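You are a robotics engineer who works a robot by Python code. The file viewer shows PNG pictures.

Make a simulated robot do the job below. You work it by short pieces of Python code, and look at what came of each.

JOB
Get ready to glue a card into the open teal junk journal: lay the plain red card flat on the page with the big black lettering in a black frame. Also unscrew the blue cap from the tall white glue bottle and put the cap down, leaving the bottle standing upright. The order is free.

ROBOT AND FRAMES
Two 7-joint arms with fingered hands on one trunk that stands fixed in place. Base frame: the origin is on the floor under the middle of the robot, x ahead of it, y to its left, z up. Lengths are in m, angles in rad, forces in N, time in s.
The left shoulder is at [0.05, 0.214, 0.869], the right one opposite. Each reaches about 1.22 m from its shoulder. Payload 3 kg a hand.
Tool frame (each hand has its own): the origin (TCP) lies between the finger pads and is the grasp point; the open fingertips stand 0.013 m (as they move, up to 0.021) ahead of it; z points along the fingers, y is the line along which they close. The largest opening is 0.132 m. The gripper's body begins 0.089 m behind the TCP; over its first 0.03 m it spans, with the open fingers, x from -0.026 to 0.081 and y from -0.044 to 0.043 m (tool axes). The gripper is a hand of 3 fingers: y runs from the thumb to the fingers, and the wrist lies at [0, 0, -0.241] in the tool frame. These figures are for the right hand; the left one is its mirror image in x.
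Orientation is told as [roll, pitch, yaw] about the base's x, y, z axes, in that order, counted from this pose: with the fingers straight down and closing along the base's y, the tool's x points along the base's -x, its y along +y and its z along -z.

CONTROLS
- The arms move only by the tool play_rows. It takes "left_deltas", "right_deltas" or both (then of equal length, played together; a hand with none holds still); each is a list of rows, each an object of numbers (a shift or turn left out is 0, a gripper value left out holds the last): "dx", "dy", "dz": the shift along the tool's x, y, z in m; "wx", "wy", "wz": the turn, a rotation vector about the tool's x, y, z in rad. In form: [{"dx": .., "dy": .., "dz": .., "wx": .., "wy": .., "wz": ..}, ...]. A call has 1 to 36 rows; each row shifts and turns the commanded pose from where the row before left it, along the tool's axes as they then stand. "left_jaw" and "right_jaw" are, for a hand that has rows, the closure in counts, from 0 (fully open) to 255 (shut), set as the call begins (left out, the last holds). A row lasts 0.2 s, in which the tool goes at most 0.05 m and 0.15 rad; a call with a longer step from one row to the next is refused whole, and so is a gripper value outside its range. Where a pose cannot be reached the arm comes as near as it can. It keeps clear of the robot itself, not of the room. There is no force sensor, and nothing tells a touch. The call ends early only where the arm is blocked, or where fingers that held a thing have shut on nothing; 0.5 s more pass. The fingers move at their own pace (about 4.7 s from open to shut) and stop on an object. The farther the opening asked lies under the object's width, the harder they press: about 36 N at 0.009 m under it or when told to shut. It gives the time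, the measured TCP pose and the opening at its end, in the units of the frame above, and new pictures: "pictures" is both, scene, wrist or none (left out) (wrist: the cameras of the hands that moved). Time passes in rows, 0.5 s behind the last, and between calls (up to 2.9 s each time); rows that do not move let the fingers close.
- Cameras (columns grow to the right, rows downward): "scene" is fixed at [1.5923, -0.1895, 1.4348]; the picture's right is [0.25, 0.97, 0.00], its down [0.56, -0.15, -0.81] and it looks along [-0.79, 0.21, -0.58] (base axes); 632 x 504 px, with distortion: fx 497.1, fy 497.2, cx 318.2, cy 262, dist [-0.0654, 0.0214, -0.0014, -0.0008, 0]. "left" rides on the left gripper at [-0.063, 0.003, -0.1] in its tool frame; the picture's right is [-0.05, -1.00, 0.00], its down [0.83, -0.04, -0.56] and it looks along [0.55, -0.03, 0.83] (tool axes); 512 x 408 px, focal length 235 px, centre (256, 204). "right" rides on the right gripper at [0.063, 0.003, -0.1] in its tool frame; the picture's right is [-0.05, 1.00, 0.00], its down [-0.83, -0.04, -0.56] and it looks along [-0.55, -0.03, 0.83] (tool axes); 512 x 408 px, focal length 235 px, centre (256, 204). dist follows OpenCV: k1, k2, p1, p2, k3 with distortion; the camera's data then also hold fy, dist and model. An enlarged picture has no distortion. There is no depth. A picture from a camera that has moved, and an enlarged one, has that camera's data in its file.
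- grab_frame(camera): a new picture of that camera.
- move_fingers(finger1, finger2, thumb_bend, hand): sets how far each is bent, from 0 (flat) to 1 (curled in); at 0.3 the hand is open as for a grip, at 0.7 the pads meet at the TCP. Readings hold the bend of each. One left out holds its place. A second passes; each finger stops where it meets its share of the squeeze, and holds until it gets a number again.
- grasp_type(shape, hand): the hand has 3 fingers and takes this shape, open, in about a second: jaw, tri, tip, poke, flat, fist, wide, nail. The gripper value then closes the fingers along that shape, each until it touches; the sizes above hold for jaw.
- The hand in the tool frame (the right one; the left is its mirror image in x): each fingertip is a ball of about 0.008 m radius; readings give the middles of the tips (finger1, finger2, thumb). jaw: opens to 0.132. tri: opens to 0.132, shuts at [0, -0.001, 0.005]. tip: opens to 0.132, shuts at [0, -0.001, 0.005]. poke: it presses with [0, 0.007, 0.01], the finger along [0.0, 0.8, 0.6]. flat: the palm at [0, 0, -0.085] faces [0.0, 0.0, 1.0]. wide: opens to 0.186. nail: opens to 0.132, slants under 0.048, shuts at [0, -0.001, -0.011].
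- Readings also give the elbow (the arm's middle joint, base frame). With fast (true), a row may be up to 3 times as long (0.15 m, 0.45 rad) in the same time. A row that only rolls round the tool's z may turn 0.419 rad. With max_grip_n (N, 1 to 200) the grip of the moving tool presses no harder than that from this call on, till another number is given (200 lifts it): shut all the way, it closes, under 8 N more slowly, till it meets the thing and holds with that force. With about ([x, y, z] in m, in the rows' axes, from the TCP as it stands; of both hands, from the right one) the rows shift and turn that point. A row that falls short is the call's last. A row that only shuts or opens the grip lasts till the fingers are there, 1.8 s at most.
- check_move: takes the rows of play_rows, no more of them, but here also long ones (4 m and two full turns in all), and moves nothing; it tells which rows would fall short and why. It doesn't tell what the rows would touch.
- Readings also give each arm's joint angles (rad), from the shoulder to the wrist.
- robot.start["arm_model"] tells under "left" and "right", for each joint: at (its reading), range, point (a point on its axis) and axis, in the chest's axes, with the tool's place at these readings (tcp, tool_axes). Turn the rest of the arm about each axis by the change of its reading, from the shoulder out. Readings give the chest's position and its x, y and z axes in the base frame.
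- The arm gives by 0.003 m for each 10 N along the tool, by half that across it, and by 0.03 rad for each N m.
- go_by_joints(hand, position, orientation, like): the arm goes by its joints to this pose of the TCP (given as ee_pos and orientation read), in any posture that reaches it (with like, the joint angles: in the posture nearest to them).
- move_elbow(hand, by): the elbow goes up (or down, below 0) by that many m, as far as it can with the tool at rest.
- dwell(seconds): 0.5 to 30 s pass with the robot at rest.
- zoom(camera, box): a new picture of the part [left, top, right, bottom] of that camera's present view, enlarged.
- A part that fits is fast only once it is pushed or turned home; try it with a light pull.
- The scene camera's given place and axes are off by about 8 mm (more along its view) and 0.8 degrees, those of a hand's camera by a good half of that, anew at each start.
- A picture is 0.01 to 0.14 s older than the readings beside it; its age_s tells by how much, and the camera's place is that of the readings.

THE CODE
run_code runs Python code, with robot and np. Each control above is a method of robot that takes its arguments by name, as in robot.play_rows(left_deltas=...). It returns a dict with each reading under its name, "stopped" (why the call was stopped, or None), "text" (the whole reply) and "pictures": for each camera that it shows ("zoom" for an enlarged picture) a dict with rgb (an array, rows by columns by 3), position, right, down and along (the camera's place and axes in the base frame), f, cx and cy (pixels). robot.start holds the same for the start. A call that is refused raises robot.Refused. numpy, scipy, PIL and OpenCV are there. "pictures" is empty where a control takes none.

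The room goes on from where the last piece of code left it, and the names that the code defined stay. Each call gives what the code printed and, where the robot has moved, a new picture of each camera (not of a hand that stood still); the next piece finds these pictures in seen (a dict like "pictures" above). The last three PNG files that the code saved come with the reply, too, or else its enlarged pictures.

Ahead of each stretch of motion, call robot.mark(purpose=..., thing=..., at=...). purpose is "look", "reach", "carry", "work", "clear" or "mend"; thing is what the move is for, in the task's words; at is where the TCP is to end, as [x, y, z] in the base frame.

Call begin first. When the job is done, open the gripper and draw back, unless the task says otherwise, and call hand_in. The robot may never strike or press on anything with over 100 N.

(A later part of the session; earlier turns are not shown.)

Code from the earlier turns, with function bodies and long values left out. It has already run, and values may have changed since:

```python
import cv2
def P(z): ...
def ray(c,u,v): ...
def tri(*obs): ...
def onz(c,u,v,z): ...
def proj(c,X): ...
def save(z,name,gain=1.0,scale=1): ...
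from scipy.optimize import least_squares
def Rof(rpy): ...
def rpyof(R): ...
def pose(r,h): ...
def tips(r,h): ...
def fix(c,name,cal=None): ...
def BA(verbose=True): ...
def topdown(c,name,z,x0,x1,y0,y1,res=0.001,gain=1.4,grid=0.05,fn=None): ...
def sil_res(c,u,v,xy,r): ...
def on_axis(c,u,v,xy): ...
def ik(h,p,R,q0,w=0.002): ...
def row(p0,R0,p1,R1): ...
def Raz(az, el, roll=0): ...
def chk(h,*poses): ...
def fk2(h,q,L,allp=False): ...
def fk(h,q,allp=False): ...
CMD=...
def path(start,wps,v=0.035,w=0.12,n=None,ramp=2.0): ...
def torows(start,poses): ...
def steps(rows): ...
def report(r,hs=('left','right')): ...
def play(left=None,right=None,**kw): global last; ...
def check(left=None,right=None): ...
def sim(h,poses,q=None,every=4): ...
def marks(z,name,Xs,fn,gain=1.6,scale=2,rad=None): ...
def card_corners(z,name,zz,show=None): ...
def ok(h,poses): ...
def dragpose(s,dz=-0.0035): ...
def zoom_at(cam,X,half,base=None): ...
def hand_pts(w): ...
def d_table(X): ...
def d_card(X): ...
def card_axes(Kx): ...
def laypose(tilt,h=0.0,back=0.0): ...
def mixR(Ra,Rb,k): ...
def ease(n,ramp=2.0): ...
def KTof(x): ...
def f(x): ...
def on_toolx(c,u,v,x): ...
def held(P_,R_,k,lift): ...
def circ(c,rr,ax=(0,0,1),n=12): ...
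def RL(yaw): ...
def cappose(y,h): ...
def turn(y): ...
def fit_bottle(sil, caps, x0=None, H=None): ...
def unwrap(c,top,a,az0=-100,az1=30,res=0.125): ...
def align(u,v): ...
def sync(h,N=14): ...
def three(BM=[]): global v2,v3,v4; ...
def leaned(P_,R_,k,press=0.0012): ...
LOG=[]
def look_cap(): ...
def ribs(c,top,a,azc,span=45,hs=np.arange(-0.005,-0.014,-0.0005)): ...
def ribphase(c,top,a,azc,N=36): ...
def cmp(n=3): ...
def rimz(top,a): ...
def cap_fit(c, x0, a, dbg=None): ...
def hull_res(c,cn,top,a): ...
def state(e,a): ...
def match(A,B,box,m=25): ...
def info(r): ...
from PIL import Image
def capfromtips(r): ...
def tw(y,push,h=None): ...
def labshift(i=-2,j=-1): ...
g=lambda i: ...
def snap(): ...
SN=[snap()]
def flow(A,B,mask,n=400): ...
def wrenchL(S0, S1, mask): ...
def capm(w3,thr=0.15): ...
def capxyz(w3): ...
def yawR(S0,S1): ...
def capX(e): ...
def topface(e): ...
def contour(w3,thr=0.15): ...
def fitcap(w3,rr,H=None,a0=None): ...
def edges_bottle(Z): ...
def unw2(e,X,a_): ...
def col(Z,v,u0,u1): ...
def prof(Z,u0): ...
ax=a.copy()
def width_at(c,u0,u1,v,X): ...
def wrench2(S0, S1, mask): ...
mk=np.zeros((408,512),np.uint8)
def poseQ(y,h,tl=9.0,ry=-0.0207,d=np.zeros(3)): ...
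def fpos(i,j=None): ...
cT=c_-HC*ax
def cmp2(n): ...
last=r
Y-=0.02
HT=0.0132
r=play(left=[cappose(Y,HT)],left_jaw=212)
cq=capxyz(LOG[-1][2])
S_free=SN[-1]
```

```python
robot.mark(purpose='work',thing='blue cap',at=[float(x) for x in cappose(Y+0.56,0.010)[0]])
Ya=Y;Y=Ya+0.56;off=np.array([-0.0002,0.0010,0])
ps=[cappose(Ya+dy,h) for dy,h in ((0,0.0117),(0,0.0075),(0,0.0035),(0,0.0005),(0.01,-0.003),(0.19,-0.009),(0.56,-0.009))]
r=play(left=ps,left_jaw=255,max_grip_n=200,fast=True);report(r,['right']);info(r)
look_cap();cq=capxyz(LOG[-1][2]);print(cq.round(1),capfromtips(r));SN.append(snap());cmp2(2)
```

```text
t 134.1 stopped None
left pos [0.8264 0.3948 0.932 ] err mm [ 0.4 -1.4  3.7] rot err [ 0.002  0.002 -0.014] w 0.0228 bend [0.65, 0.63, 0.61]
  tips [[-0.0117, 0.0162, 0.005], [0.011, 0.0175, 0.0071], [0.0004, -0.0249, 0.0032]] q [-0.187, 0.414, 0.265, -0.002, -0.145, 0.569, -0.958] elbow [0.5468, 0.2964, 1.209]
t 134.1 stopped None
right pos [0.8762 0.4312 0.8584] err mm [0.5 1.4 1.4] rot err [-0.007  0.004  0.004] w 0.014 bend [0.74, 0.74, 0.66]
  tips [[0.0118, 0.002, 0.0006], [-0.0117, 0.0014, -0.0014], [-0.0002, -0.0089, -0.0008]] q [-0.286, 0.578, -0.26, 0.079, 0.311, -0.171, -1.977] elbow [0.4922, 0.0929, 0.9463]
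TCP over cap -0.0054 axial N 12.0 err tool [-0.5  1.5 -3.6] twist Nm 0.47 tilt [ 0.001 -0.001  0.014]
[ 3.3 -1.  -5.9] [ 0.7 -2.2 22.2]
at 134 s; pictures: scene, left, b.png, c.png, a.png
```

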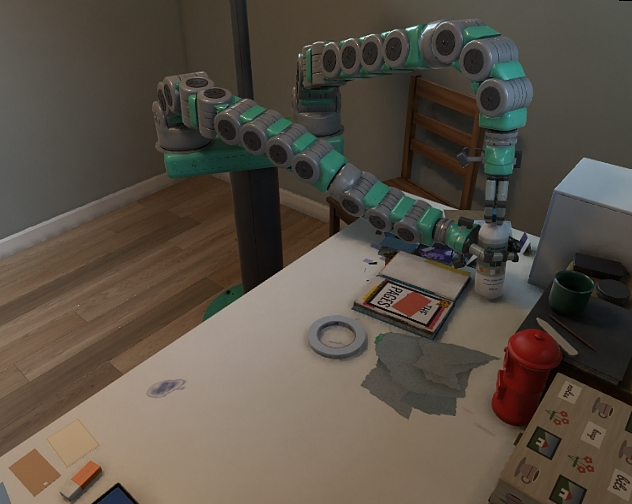

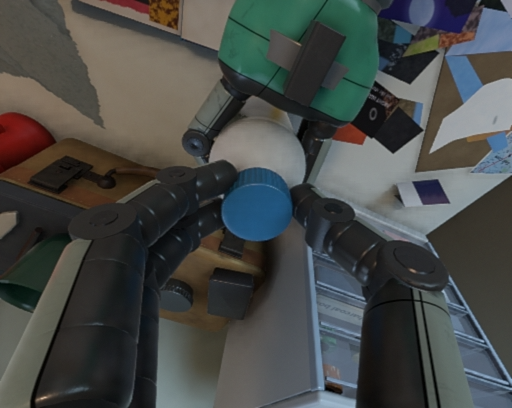

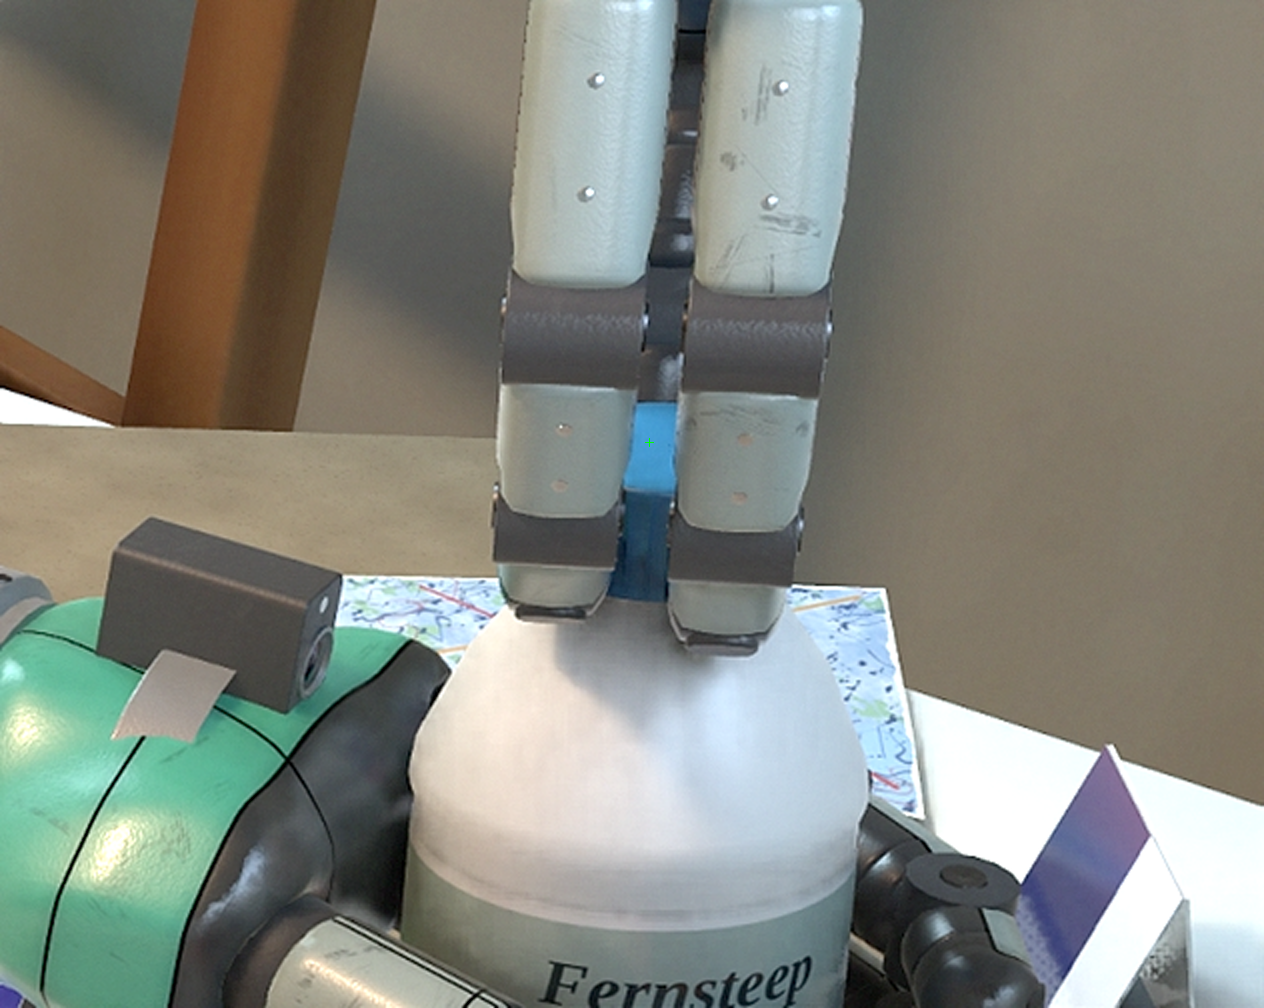

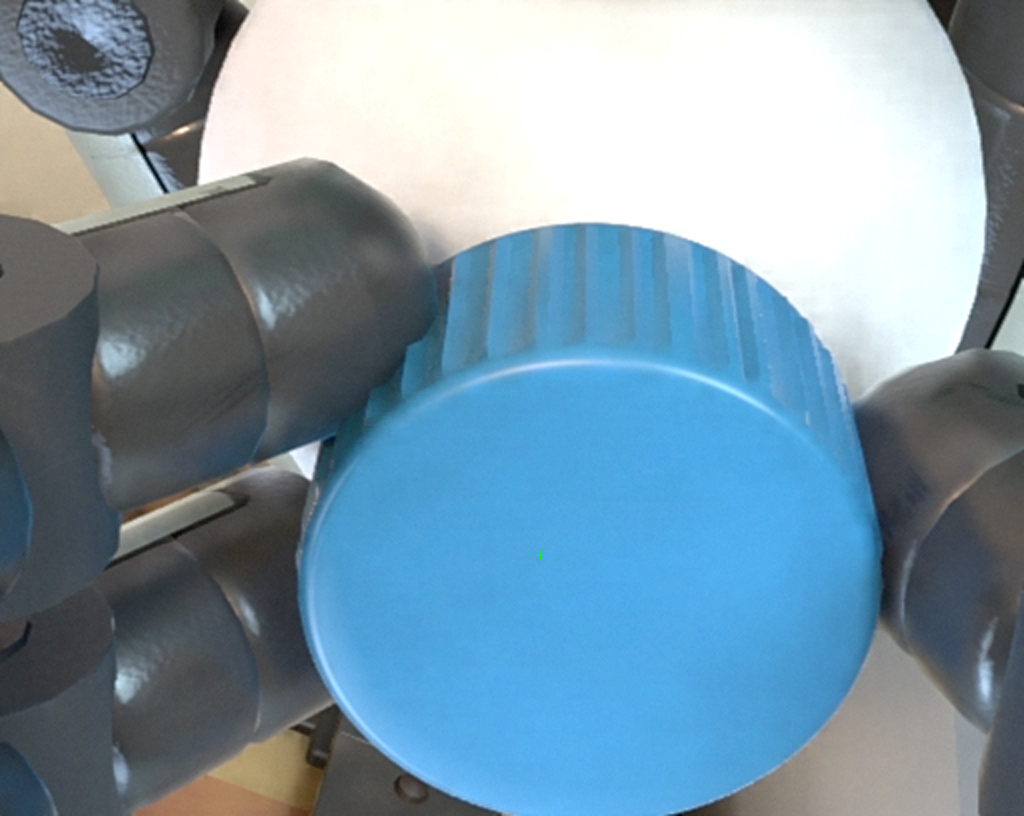

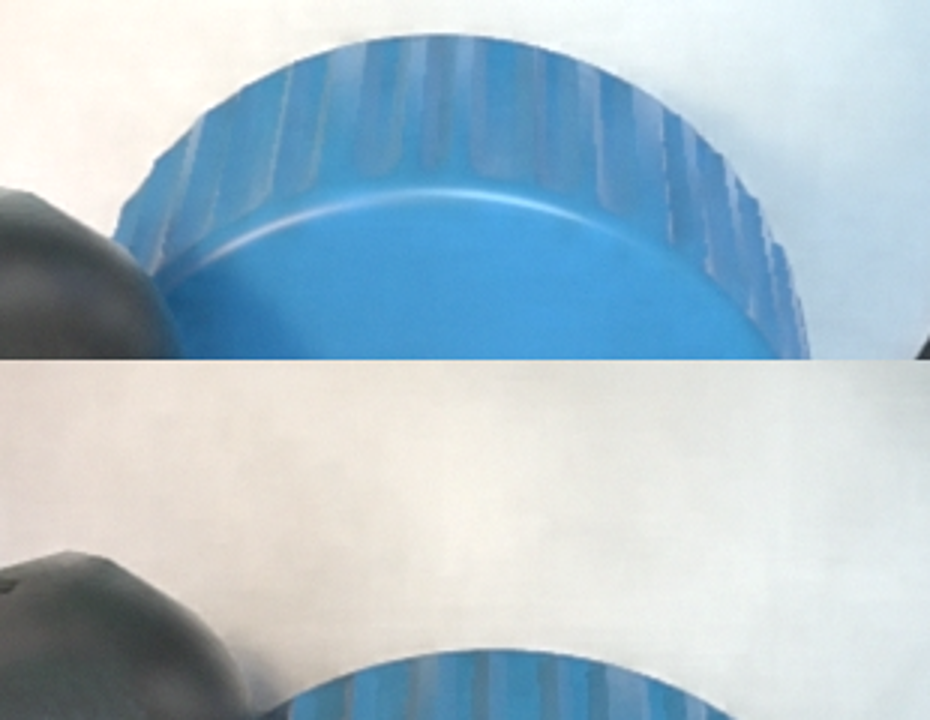

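```python
w3b=robot.zoom(camera='left',box=[195,150,320,250])
def strip(z_,rr,a0,lo=140,hi=320):
    c=fix(z_,'left');p,R=pose(rr,'left');cn=contour(z_)
    def f(x):
        X=p+(x-100)*0.001;h=0.0172;Q=np.array(circ(X-0.0002*a0,0.0160,a0,120)+circ(X-0.0012*a0,0.0168,a0,120)+circ(X-0.002*a0,0.017,a0,120)+circ(X-(h-0.0005)*a0,0.017,a0,120)+circ(X-h*a0,0.0168,a0,120))
        hl=cv2.convexHull(proj(c,Q).T.astype(np.float32));return np.array([cv2.pointPolygonTest(hl,(float(u),float(v)),True) for u,v in cn])
    s=least_squares(f,100+(cT+0.003*ax-p)*1000,loss='soft_l1',f_scale=1,diff_step=1e-4);s=least_squares(f,s.x,loss='cauchy',f_scale=0.5,diff_step=1e-4);X=p+(s.x-100)*0.001
    d=c['position']-X;d-=a0*(a0@d);azc=np.degrees(np.arctan2(d[1],d[0]))%360;print(rr['time_s'],X,(R.T@(X-p)*1000).round(1),np.median(np.abs(s.fun)).round(2),azc.round(1))
    n=int((hi-lo)*10)-1;S=ribs(c,X,a0,(lo+hi)/2,(hi-lo)/2,np.arange(-0.0005,-0.0165,-0.00012))[:,:n].astype(np.float32);th=np.arange(lo,hi,0.1)[:n]
    S=np.clip(128+(S-cv2.GaussianBlur(S,(0,0),50))*9,0,255).astype(np.uint8);S[:,np.abs((th-azc+180)%360-180)>68]=0;S[:6,::100]=255;return S
SS=[strip(LOG[18][2],LOG[18][0],ax),strip(LOG[-3][2],LOG[-3][0],ax),strip(LOG[-2][2],LOG[-2][0],ax),strip(w3b,last,ax)]
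Image.fromarray(np.vstack(SS)).save('b.png')
```

```text
102.5 [0.825  0.3962 0.9407] [ 1.  -1.1 -0.1] 0.45 200.9
131.6 [0.8245 0.3964 0.9407] [-1.3 -0.3  8.7] 0.6 206.8
132.3 [0.8243 0.3967 0.9404] [-2.1 -1.   9.5] 0.66 207.0
134.1 [0.8232 0.3977 0.9417] [ 1.7 -3.2 -9.9] 0.75 240.6
at 134 s; pictures: b.png
```

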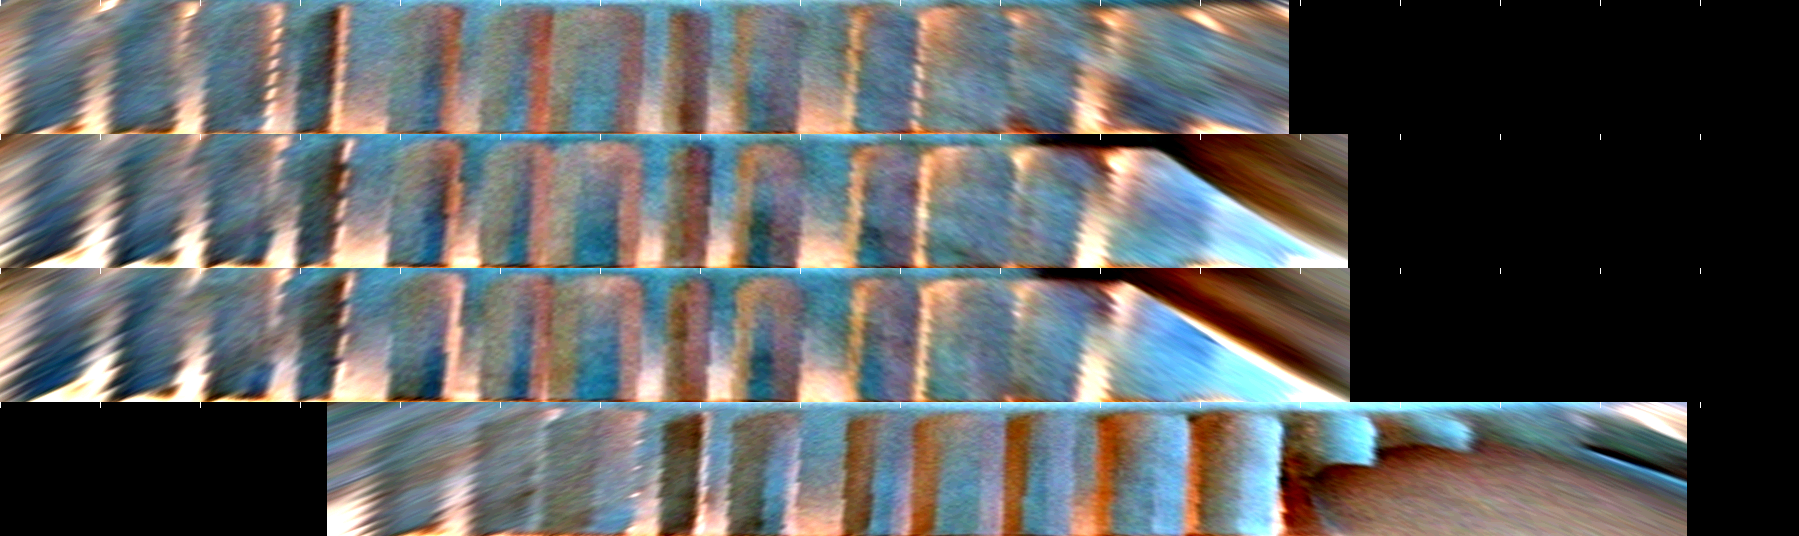

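```python
YP=-2.72;off=np.array([0,0.0015,0]);cT=np.array([0.8256,0.3946,0.9374])
robot.mark(purpose='mend',thing='blue cap',at=[float(x) for x in cappose(YP,-0.083)[0]])
r=play(left=[CMD['left']],left_jaw=170);SN.append(snap())
mk2=np.zeros((408,512),np.uint8);mk2[3:120,3:210]=1;mk2[3:170,390:509]=1;wrench2(SN[-2],SN[-1],mk2)
ps=path(CMD['left'],[cappose(YP,-0.006)],w=0.14,ramp=1.2);check(left=ps+[cappose(YP,-0.085),cappose(YP+0.5,-0.105)])
r=play(left=ps,left_jaw=100)
r=robot.grasp_type(shape='wide',hand='left');last=r;report(r,['left']);Y=YP
three([cT]);w3=robot.zoom(camera='left',box=[185,140,310,240]);print(capxyz(w3))
```

```text
t 135.5 stopped None
left pos [0.8254 0.3965 0.9281] err mm [-0.6  0.3 -0.2] rot err [0.003 0.003 0.   ] w 0.0459 bend [0.56, 0.56, 0.56]
  tips [[-0.012, 0.0305, 0.0048], [0.0118, 0.0312, 0.0049], [0.0005, -0.031, 0.0041]] q [-0.19, 0.414, 0.271, 0.0, -0.148, 0.565, -0.949] elbow [0.5479, 0.2987, 1.2044]
88 moved mm [-0.9  2.1 -3.9] load on hand [ -6.25  14.07 -12.9   -0.04  -0.07   0.44] sd [0.94 0.68 0.24 0.01 0.03 0.  ] res 0.05
[(8, np.float64(0.079), np.float64(0.5))]
every row is in reach
left fingertips at the last pose, as now bent (base frame): [[0.858, 0.37, 0.83], [0.873, 0.389, 0.833], [0.817, 0.417, 0.826]]
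t 137.2 stopped None
left pos [0.8259 0.3971 0.9306] err mm [-0.   1.  -0.8] rot err [0.001 0.    0.   ] w 0.0777 bend [0.46, 0.46, 0.47]
  tips [[-0.0113, 0.0474, 0.0051], [0.0119, 0.0481, 0.0047], [-0.0007, -0.0491, 0.0041]] q [-0.049, 0.389, 0.183, 0.049, -0.124, 0.534, -1.463] elbow [0.544, 0.3127, 1.2307]
t 138.1 stopped None
left pos [0.826  0.3969 0.9309] err mm [ 0.1  0.8 -0.5] rot err [0.001 0.    0.   ] w 0.1551 bend [0.04, 0.04, 0.31]
  tips [[-0.0118, 0.1004, -0.0111], [0.0125, 0.1011, -0.0121], [0.0004, -0.0987, -0.0113]] q [-0.051, 0.389, 0.183, 0.047, -0.124, 0.534, -1.461] elbow [0.544, 0.3127, 1.2307]
[ 0.4805  0.9344 -8.0541]
at 138 s; pictures: scene, left, b.png, c.png, a.png
```

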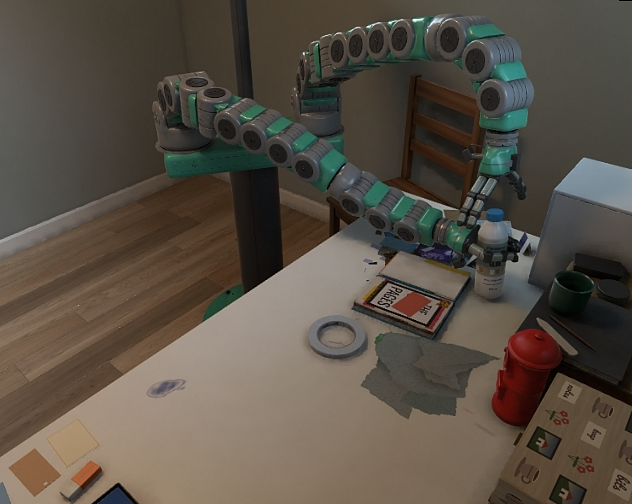

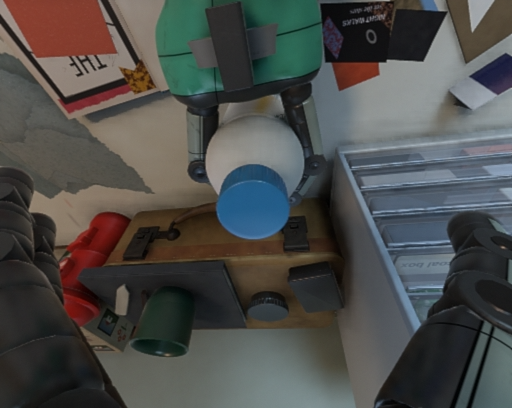

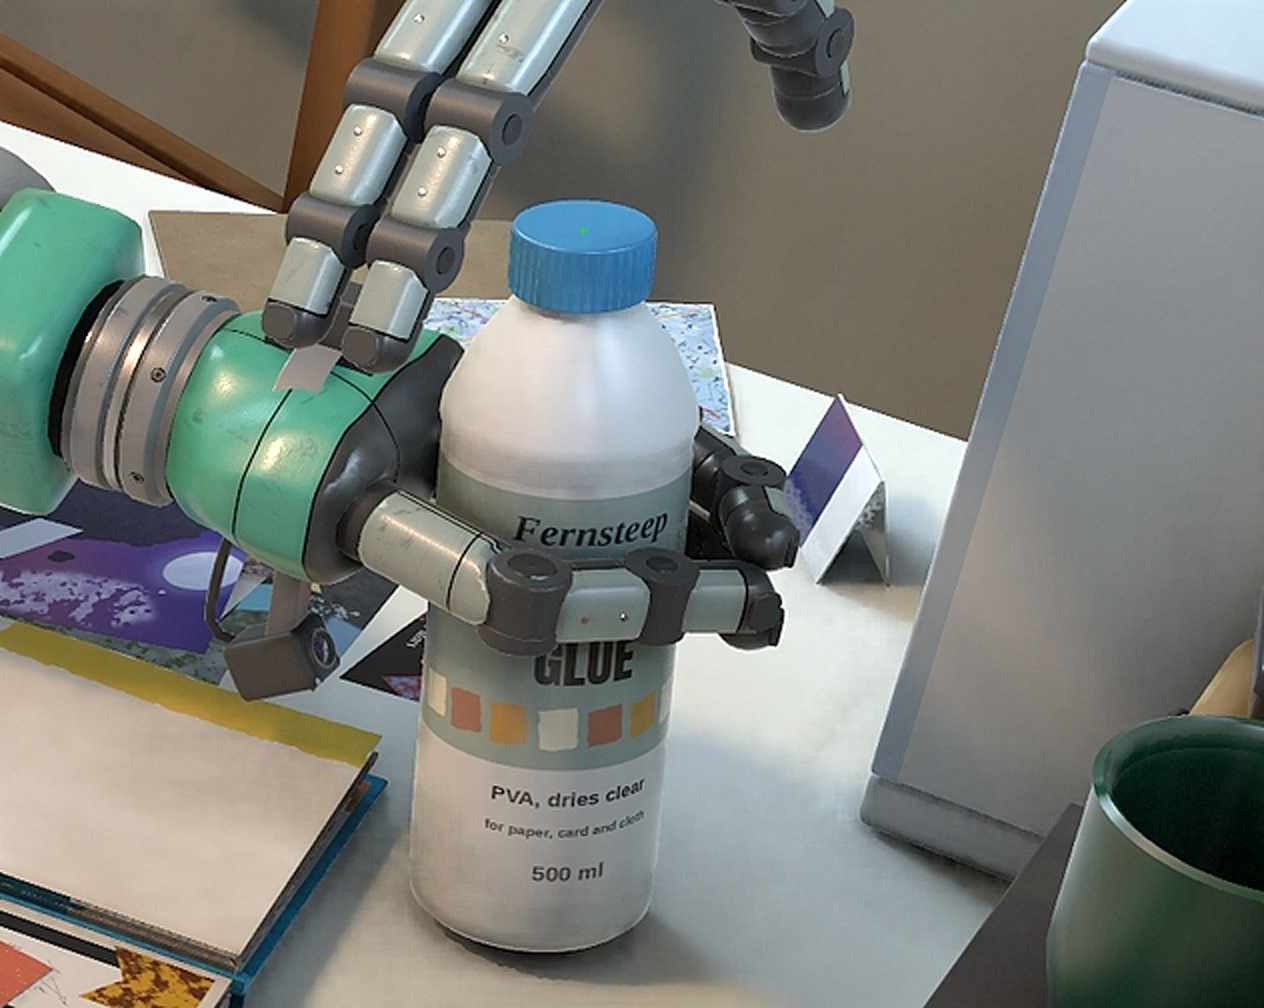

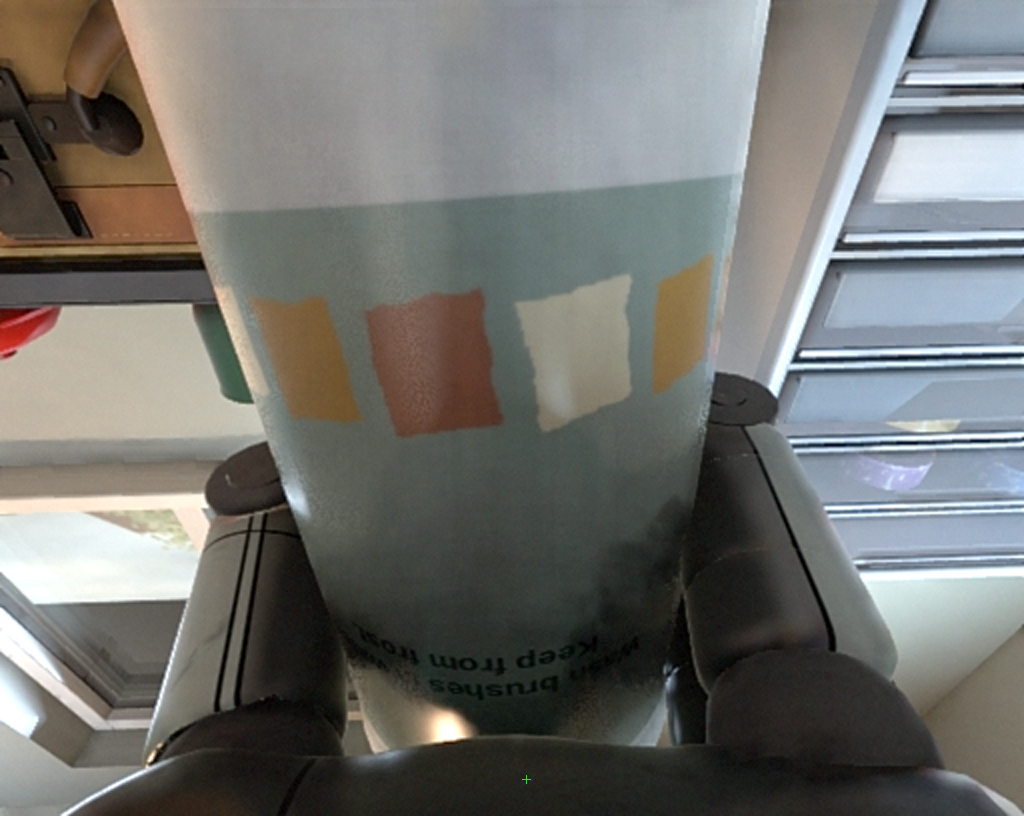

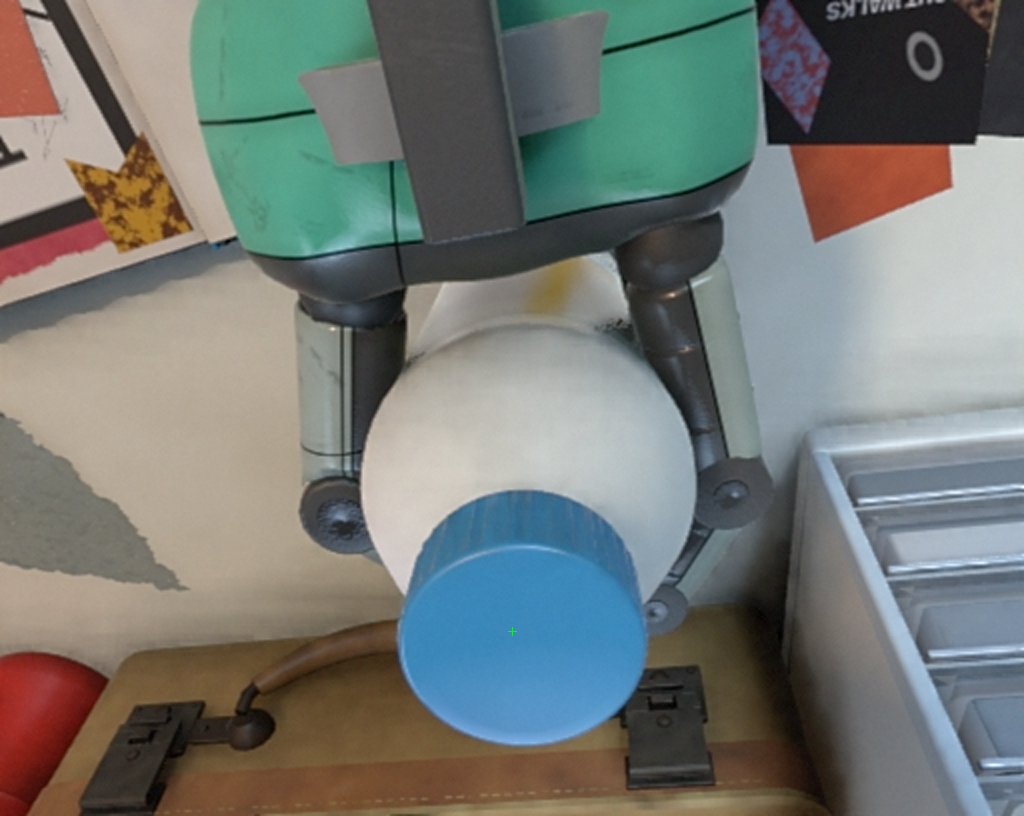

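```python
import inspect
s=robot.grab_frame(camera='scene'); l=robot.grab_frame(camera='left'); rr=robot.grab_frame(camera='right')
print(s['text'])
from PIL import Image
Image.fromarray(s['pictures']['scene']['rgb']).save('s.png')
Image.fromarray(l['pictures']['left']['rgb']).save('l.png')
Image.fromarray(rr['pictures']['right']['rgb']).save('r.png')
```

```text
taken
at 138 s; pictures: s.png, l.png, r.png
```

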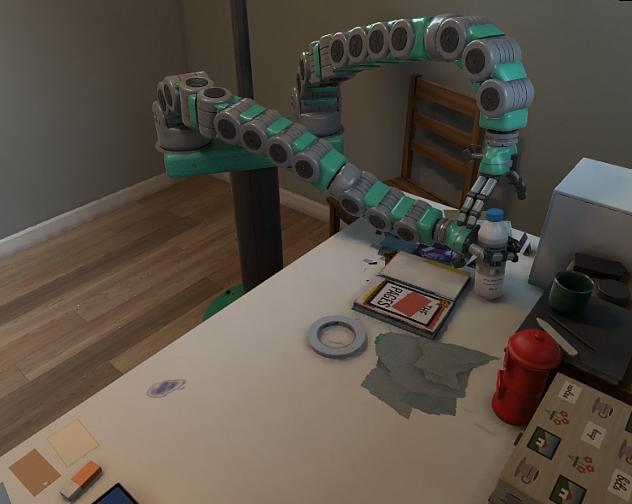

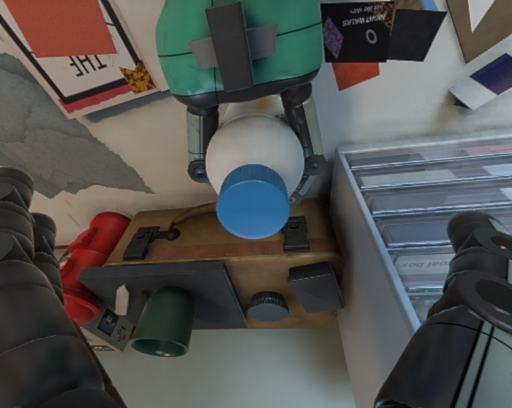

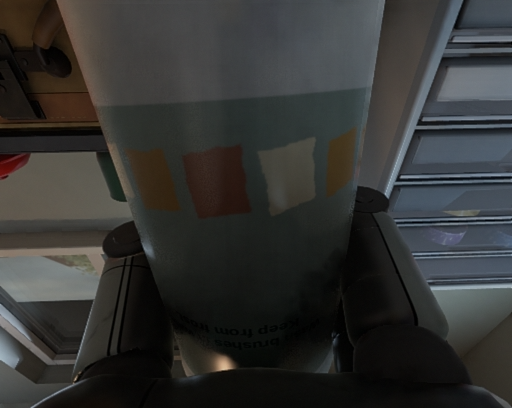

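```python
print([k for k in last.keys()])
for e in LOG:
    r=e[0]
    try:
        print(round(r['time_s'],1), r.get('left_opening',r.get('left_gripper_opening')), [ (k,r[k]) for k in r if 'left' in k and ('bend' in k or 'open' in k or 'shape' in k)], (np.array(r['left_fingertips'])*1000).round(1).tolist())
    except Exception as ex: print(ex)
print(last['text'])
```

```text
['stopped', 'text', 'time_s', 'left_ee_pos', 'left_orientation', 'left_gripper_width', 'left_shape', 'left_bend', 'left_fingertips', 'left_joint angles', 'left_elbow', 'right_ee_pos', 'right_orientation', 'right_gripper_width', 'right_shape', 'right_bend', 'right_fingertips', 'right_joint angles', 'right_elbow', 'chest position', 'chest axes', 'pictures']
73.1 None [('left_shape', 'jaw'), ('left_bend', [0.62, 0.64, 0.63])] [[-11.4, 22.7, 4.9], [12.5, 18.4, 5.7], [0.3, -19.3, 4.4]]
74.7 None [('left_shape', 'jaw'), ('left_bend', [0.62, 0.64, 0.63])] [[-11.4, 22.7, 4.9], [12.5, 18.4, 5.7], [0.4, -20.7, 2.5]]
75.4 None [('left_shape', 'jaw'), ('left_bend', [0.62, 0.64, 0.63])] [[-11.4, 22.7, 4.9], [12.5, 18.4, 5.7], [0.4, -20.7, 2.5]]
75.9 None [('left_shape', 'jaw'), ('left_bend', [0.62, 0.65, 0.63])] [[-11.4, 22.7, 4.9], [11.9, 16.6, 4.0], [0.4, -20.7, 2.5]]
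76.4 None [('left_shape', 'jaw'), ('left_bend', [0.62, 0.66, 0.63])] [[-11.4, 22.7, 4.9], [12.0, 16.0, 4.7], [0.4, -20.7, 2.5]]
82.7 None [('left_shape', 'jaw'), ('left_bend', [0.67, 0.67, 0.65])] [[-12.0, 13.7, 4.3], [12.6, 13.7, 4.2], [0.2, -16.2, 3.5]]
84.8 None [('left_shape', 'jaw'), ('left_bend', [0.63, 0.63, 0.63])] [[-12.4, 20.1, 5.1], [11.8, 20.2, 5.1], [0.4, -19.9, 3.7]]
86.1 None [('left_shape', 'jaw'), ('left_bend', [0.63, 0.63, 0.63])] [[-12.4, 20.1, 5.1], [11.4, 19.5, 5.2], [0.1, -19.1, 2.8]]
87.0 None [('left_shape', 'jaw'), ('left_bend', [0.6, 0.63, 0.62])] [[-11.8, 24.1, 6.3], [11.6, 19.5, 4.8], [-0.7, -17.4, 1.5]]
88.4 None [('left_shape', 'jaw'), ('left_bend', [0.64, 0.64, 0.65])] [[-11.9, 17.3, 4.7], [12.0, 18.1, 5.7], [-0.6, -19.5, 3.4]]
90.2 None [('left_shape', 'jaw'), ('left_bend', [0.61, 0.61, 0.63])] [[-11.7, 22.1, 8.3], [11.8, 21.0, 7.4], [-0.6, -19.5, 3.4]]
92.0 None [('left_shape', 'jaw'), ('left_bend', [0.58, 0.58, 0.58])] [[-12.1, 27.4, 5.6], [11.4, 27.9, 4.8], [0.6, -28.9, 3.6]]
93.8 None [('left_shape', 'fingers'), ('left_bend', [0.59, 0.59, 0.69])] [[-11.7, 23.3, 9.6], [11.8, 22.8, 9.7], [0.2, -17.1, 6.9]]
94.8 None [('left_shape', 'fingers'), ('left_bend', [0.63, 0.61, 0.64])] [[-11.8, 17.7, 9.0], [12.3, 20.0, 9.8], [-0.4, -21.9, 6.2]]
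95.5 None [('left_shape', 'fingers'), ('left_bend', [0.61, 0.59, 0.65])] [[-11.9, 20.1, 10.1], [12.1, 23.3, 9.3], [0.6, -17.9, 3.5]]
96.5 None [('left_shape', 'fingers'), ('left_bend', [0.62, 0.6, 0.66])] [[-11.7, 19.5, 8.7], [12.3, 22.8, 8.1], [-0.5, -18.5, 6.1]]
100.1 None [('left_shape', 'jaw'), ('left_bend', [0.62, 0.64, 0.62])] [[-12.7, 21.7, 4.7], [12.0, 17.9, 4.8], [0.3, -20.1, 3.6]]
101.0 None [('left_shape', 'jaw'), ('left_bend', [0.67, 0.61, 0.62])] [[-12.1, 13.4, 3.4], [11.5, 22.3, 5.7], [0.0, -20.0, 3.2]]
102.5 None [('left_shape', 'jaw'), ('left_bend', [0.57, 0.58, 0.58])] [[-11.5, 29.3, 6.4], [12.1, 27.8, 4.6], [0.4, -28.5, 4.3]]
103.9 None [('left_shape', 'jaw'), ('left_bend', [0.59, 0.59, 0.6])] [[-12.3, 25.2, 5.4], [13.0, 26.2, 4.6], [-1.0, -25.1, 3.3]]
105.6 None [('left_shape', 'jaw'), ('left_bend', [0.62, 0.62, 0.62])] [[-11.5, 21.7, 5.5], [11.9, 22.3, 5.5], [-0.1, -19.7, 2.9]]
107.5 None [('left_shape', 'jaw'), ('left_bend', [0.62, 0.61, 0.61])] [[-11.5, 21.7, 5.5], [11.9, 22.3, 5.5], [0.3, -23.9, 4.7]]
108.6 None [('left_shape', 'jaw'), ('left_bend', [0.62, 0.61, 0.62])] [[-11.5, 21.7, 5.5], [12.1, 22.8, 5.9], [1.0, -22.1, 4.0]]
109.7 None [('left_shape', 'jaw'), ('left_bend', [0.63, 0.62, 0.62])] [[-12.3, 19.1, 5.0], [12.1, 22.2, 5.0], [1.0, -22.1, 4.0]]
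110.6 None [('left_shape', 'jaw'), ('left_bend', [0.64, 0.62, 0.62])] [[-12.3, 19.1, 5.0], [12.0, 21.7, 4.9], [1.0, -22.1, 4.0]]
111.5 None [('left_shape', 'jaw'), ('left_bend', [0.64, 0.62, 0.61])] [[-12.6, 18.3, 4.1], [12.0, 21.7, 4.9], [-0.1, -22.7, 3.8]]
112.2 None [('left_shape', 'jaw'), ('left_bend', [0.64, 0.62, 0.61])] [[-12.6, 18.3, 4.1], [12.0, 21.7, 4.9], [0.9, -22.4, 4.1]]
113.7 None [('left_shape', 'jaw'), ('left_bend', [0.65, 0.63, 0.62])] [[-12.1, 16.5, 4.4], [12.0, 21.7, 4.9], [-0.5, -20.9, 2.4]]
115.2 None [('left_shape', 'jaw'), ('left_bend', [0.65, 0.63, 0.62])] [[-12.1, 16.5, 4.4], [12.0, 21.7, 4.9], [-0.5, -20.9, 2.4]]
116.7 None [('left_shape', 'jaw'), ('left_bend', [0.65, 0.63, 0.62])] [[-12.1, 16.5, 4.4], [12.0, 21.7, 4.9], [-0.5, -20.9, 2.4]]
118.6 None [('left_shape', 'jaw'), ('left_bend', [0.63, 0.61, 0.6])] [[-12.0, 20.6, 4.1], [12.1, 23.0, 4.3], [0.6, -22.7, 2.4]]
119.7 None [('left_shape', 'jaw'), ('left_bend', [0.63, 0.64, 0.61])] [[-11.9, 20.0, 5.2], [12.1, 18.1, 4.7], [-0.5, -23.0, 3.4]]
124.6 None [('left_shape', 'jaw'), ('left_bend', [0.63, 0.65, 0.61])] [[-11.9, 20.0, 5.2], [11.9, 17.2, 4.1], [-0.4, -22.2, 3.2]]
126.6 None [('left_shape', 'jaw'), ('left_bend', [0.63, 0.64, 0.61])] [[-12.5, 19.1, 4.3], [12.1, 16.8, 5.1], [-0.4, -22.2, 3.2]]
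127.5 None [('left_shape', 'jaw'), ('left_bend', [0.63, 0.64, 0.61])] [[-12.2, 20.0, 4.1], [11.9, 18.4, 5.6], [-0.5, -23.6, 4.9]]
130.5 None [('left_shape', 'jaw'), ('left_bend', [0.63, 0.64, 0.61])] [[-11.9, 20.3, 5.2], [11.9, 18.4, 5.6], [-0.5, -23.6, 4.9]]
131.6 None [('left_shape', 'jaw'), ('left_bend', [0.62, 0.63, 0.61])] [[-12.4, 20.4, 4.6], [11.3, 19.9, 6.2], [-0.5, -23.6, 4.9]]
132.3 None [('left_shape', 'jaw'), ('left_bend', [0.64, 0.64, 0.63])] [[-11.7, 20.2, 4.9], [12.1, 19.7, 5.5], [0.1, -20.5, 3.4]]
134.1 None [('left_shape', 'jaw'), ('left_bend', [0.65, 0.63, 0.61])] [[-11.7, 16.2, 5.0], [11.0, 17.5, 7.1], [0.4, -24.9, 3.2]]
time_s: 138.1
left_ee_pos: [0.826, 0.3969, 0.9309]
left_orientation: [0.035, 0.153, -2.717]
left_gripper_width: 0.1551
left_shape: wide
left_bend: [0.04, 0.04, 0.31]
left_fingertips: [[-0.0118, 0.1004, -0.0111], [0.0125, 0.1011, -0.0121], [0.0004, -0.0987, -0.0113]]
left_joint angles: [-0.051, 0.389, 0.183, 0.047, -0.124, 0.534, -1.461]
left_elbow: [0.544, 0.3127, 1.2307]
right_ee_pos: [0.8764, 0.4297, 0.8581]
right_orientation: [-2.068, -1.52, 2.711]
right_gripper_width: 0.014
right_shape: jaw
right_bend: [0.74, 0.74, 0.66]
right_fingertips: [[0.0118, 0.002, 0.0006], [-0.0117, 0.0014, -0.0014], [-0.0002, -0.0089, -0.0008]]
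right_joint angles: [-0.286, 0.576, -0.26, 0.08, 0.314, -0.175, -1.976]
right_elbow: [0.4894, 0.0911, 0.9462]
chest position: [-0.0002, -0.0007, 0.9543]
chest axes: [[1.0, 0.0, 0.0], [0.0, 1.0, 0.0], [0.0, 0.0, 1.0]]
at 138 s; pictures: none, as the robot has not moved
```

```python
Y=YP
robot.mark(purpose='reach',thing='blue cap',at=list(map(float,cappose(Y,-0.078)[0])))
ps=path(CMD['left'],[cappose(Y,-0.078)],v=0.02)
print(check(left=ps))
r=play(left=ps);info(r)
SN_free=snap()
w1=zoom_at('scene',cT-[0,0,0.02],60);marks(w1,'scene',[],'b.png',1.6)
```

```text
[(6, np.float64(0.018), np.float64(0.0))]
every row is in reach
left fingertips at the last pose, as now bent (base frame): [[0.865, 0.301, 0.874], [0.887, 0.31, 0.877], [0.794, 0.49, 0.871]]
None
t 139.8 stopped None
left pos [0.8369 0.3976 0.8598] err mm [-0.1 -0.7 -0.5] rot err [0.001 0.    0.   ] w 0.1851 bend [0.03, 0.02, 0.0]
  tips [[-0.0119, 0.1009, -0.0128], [0.0117, 0.1022, -0.012], [-0.0004, -0.1019, -0.0162]] q [-0.047, 0.41, 0.187, 0.07, -0.103, 0.483, -1.463] elbow [0.5575, 0.3122, 1.1877]
TCP over cap -0.0785 axial N -2.0 err tool [-0.4  0.6  0.5] twist Nm -0.01 tilt [ 0.001  0.    -0.   ]
at 140 s; pictures: scene, left, b.png
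```

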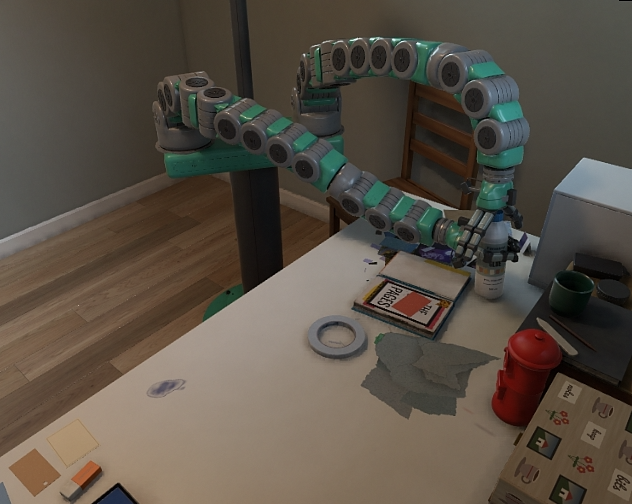

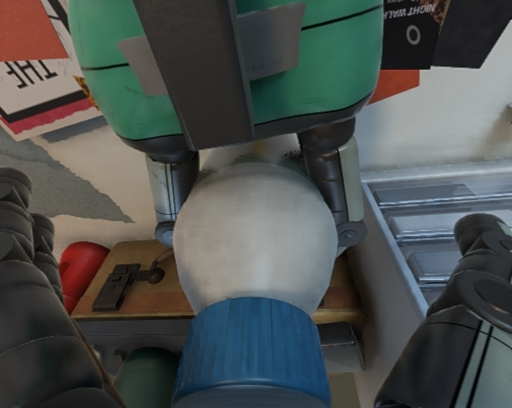

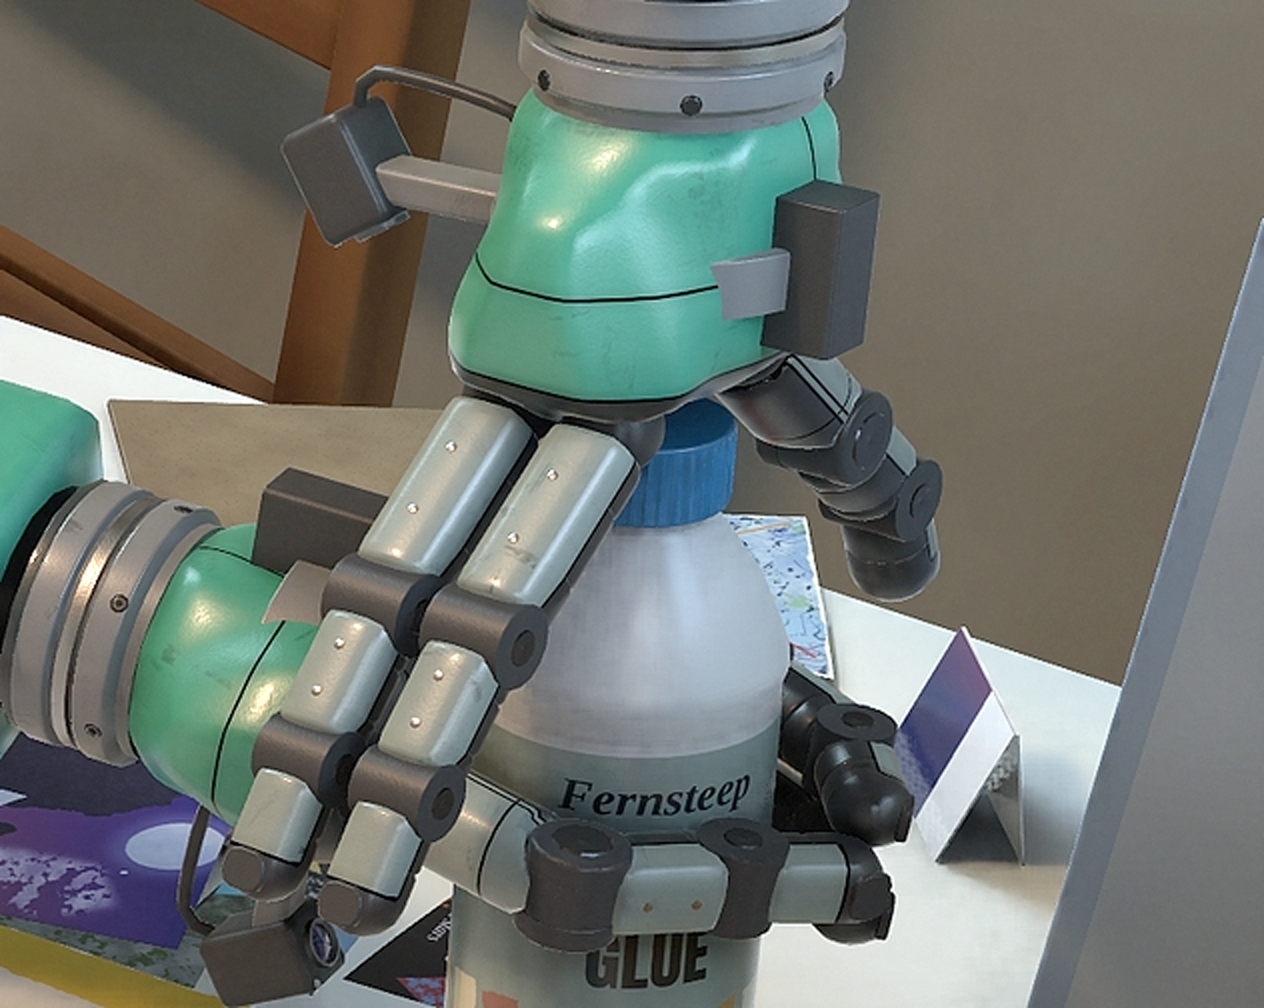

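```python
Z0=robot.zoom(camera='left',box=[160,270,345,408])
robot.mark(purpose='work',thing='blue cap',at=list(map(float,cappose(Y,-0.083)[0])))
ps=[cappose(Y,h) for h in (-0.082,-0.086,-0.090,-0.093)]
r=play(left=ps);info(r)
report(r,['right'])
SN1=snap()
Z1=robot.zoom(camera='left',box=[160,270,345,408]);marks(Z1,'left',[],'c.png',1.6)
w1=zoom_at('scene',cT-[0,0,0.02],60);marks(w1,'scene',[],'b.png',1.6)
```

```text
t 140.8 stopped None
left pos [0.839  0.3982 0.8493] err mm [-0.3 -0.5  3.8] rot err [ 0.001  0.001 -0.002] w 0.1851 bend [0.03, 0.02, 0.0]
  tips [[-0.0119, 0.1009, -0.0128], [0.0117, 0.1022, -0.012], [-0.0004, -0.1019, -0.0162]] q [-0.045, 0.417, 0.187, 0.068, -0.094, 0.478, -1.464] elbow [0.5587, 0.3114, 1.1752]
TCP over cap -0.0892 axial N 13.0 err tool [ 0.1  0.5 -3.8] twist Nm 0.06 tilt [ 0.001 -0.001  0.002]
t 140.8 stopped None
right pos [0.8767 0.4296 0.8581] err mm [ 1.  -0.2  1.1] rot err [-0.005  0.006 -0.   ] w 0.014 bend [0.74, 0.74, 0.66]
  tips [[0.0118, 0.002, 0.0006], [-0.0117, 0.0014, -0.0014], [-0.0002, -0.0089, -0.0008]] q [-0.286, 0.578, -0.26, 0.08, 0.314, -0.173, -1.976] elbow [0.4903, 0.0919, 0.9478]
at 141 s; pictures: scene, left, c.png, b.png
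```

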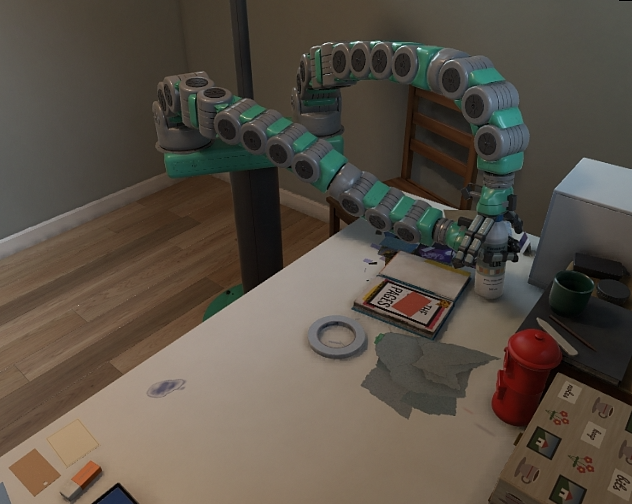

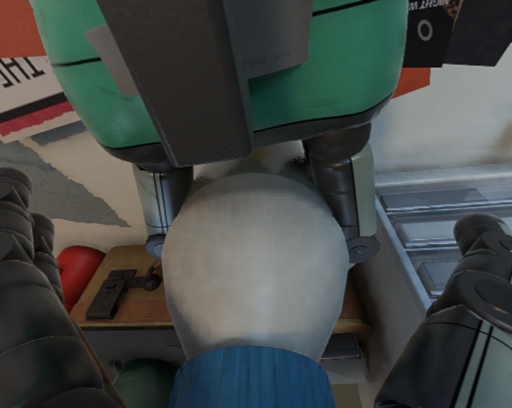

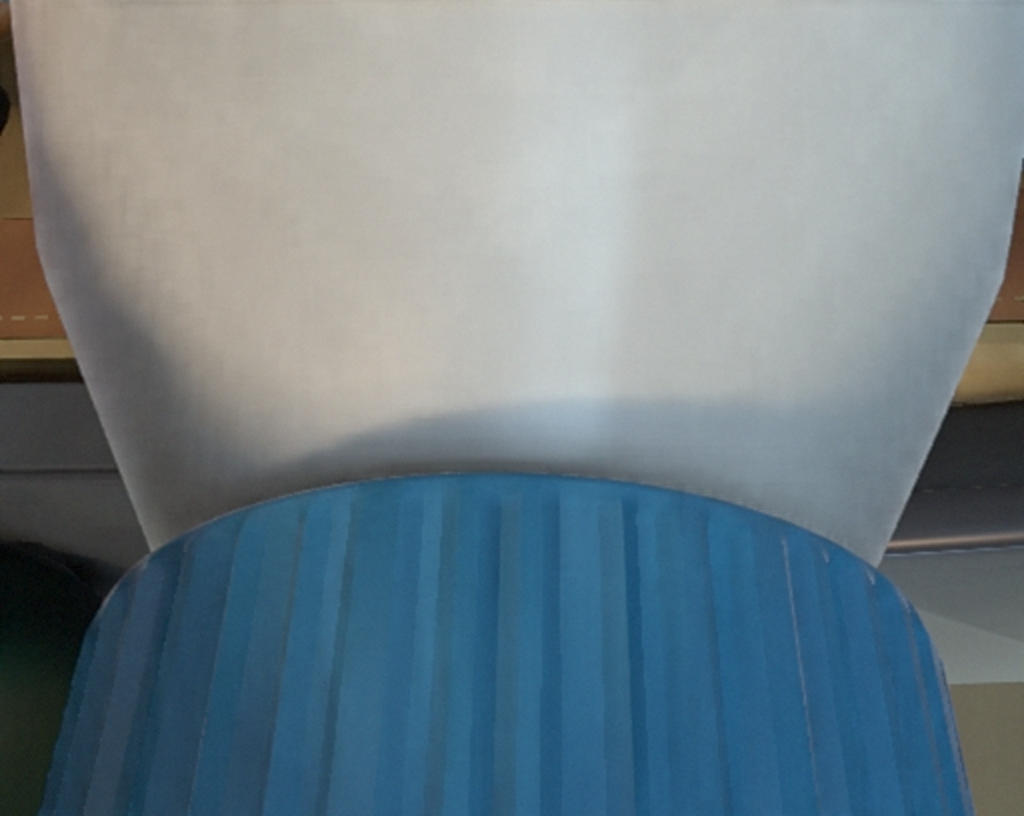

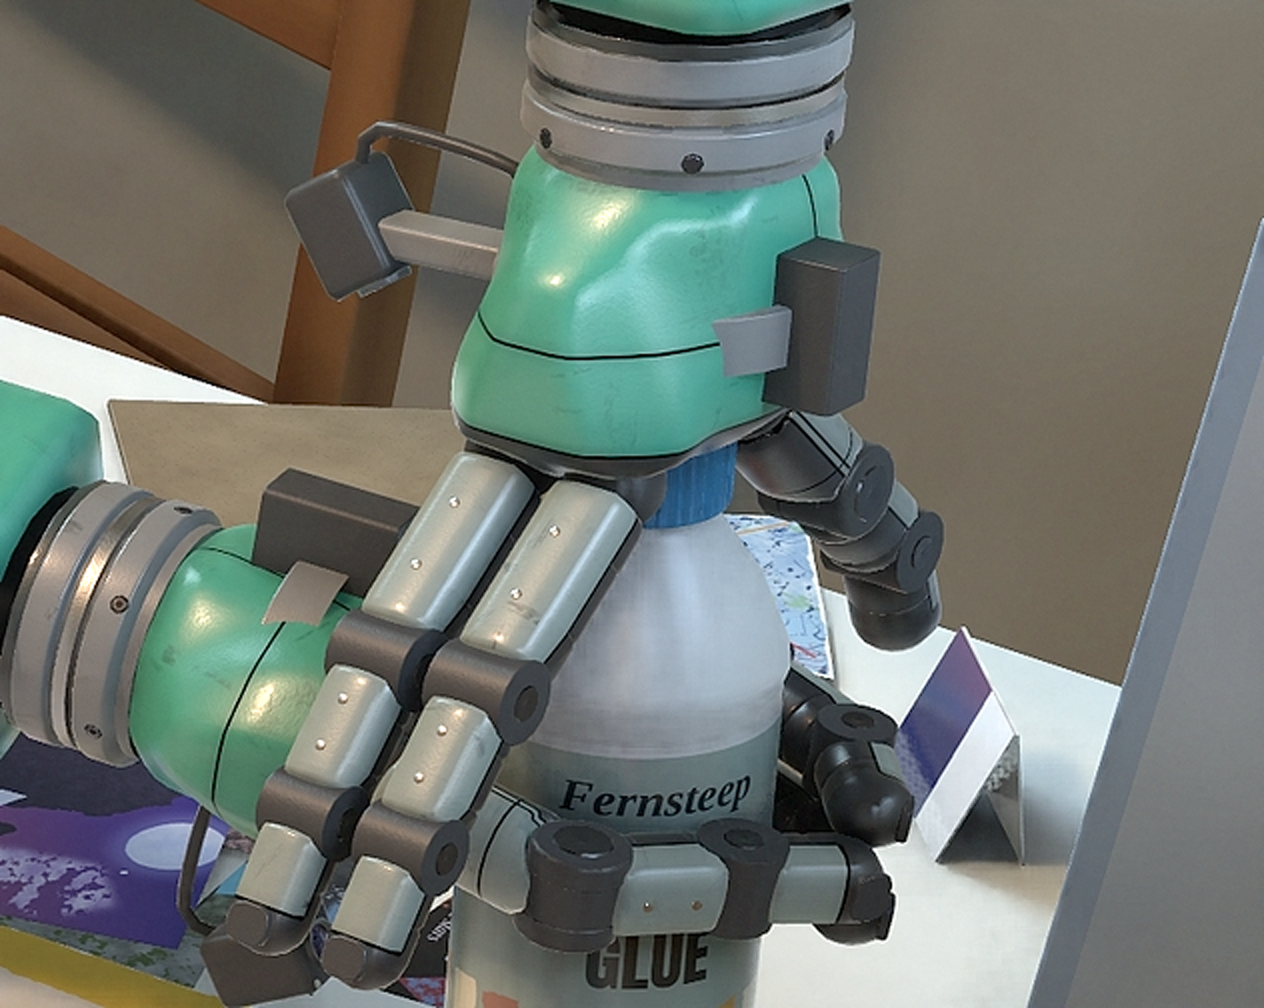

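```python
ps=[cappose(Y,h) for h in (-0.098,-0.102,-0.105)]+[cappose(Y+d,-0.106) for d in (0.02,0.06,0.11,0.16,0.20)]
print(check(left=ps))
r=play(left=ps);info(r)
report(r,['right'])
SN2=snap()
Z2=robot.zoom(camera='left',box=[160,270,345,408]);marks(Z2,'left',[],'c.png',1.6)
w1=zoom_at('scene',cT-[0,0,0.02],60);marks(w1,'scene',[],'b.png',1.6)
```

```text
[(8, np.float64(0.005), np.float64(0.05))]
every row is in reach
left fingertips at the last pose, as now bent (base frame): [[0.888, 0.309, 0.849], [0.907, 0.322, 0.853], [0.78, 0.481, 0.842]]
None
t 142.8 stopped None
left pos [0.8422 0.3995 0.8471] err mm [ 1.2  0.5 14.5] rot err [ 0.002 -0.002 -0.015] w 0.1851 bend [0.03, 0.02, 0.0]
  tips [[-0.0119, 0.1009, -0.0128], [0.0117, 0.1022, -0.012], [-0.0004, -0.1019, -0.0162]] q [-0.103, 0.429, 0.225, 0.049, -0.098, 0.492, -1.304] elbow [0.5644, 0.3076, 1.1712]
TCP over cap -0.0919 axial N 47.0 err tool [  3.4   1.2 -14.1] twist Nm 0.49 tilt [-0.001  0.002  0.015]
t 142.8 stopped None
right pos [0.8772 0.4306 0.8584] err mm [1.5 0.8 1.4] rot err [-0.002  0.003  0.013] w 0.0139 bend [0.74, 0.74, 0.66]
  tips [[0.0118, 0.002, 0.0006], [-0.0117, 0.0014, -0.0014], [-0.0002, -0.0089, -0.0008]] q [-0.271, 0.585, -0.267, 0.072, 0.293, -0.166, -1.969] elbow [0.4905, 0.0885, 0.9415]
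at 143 s; pictures: scene, right, left, c.png, b.png
```

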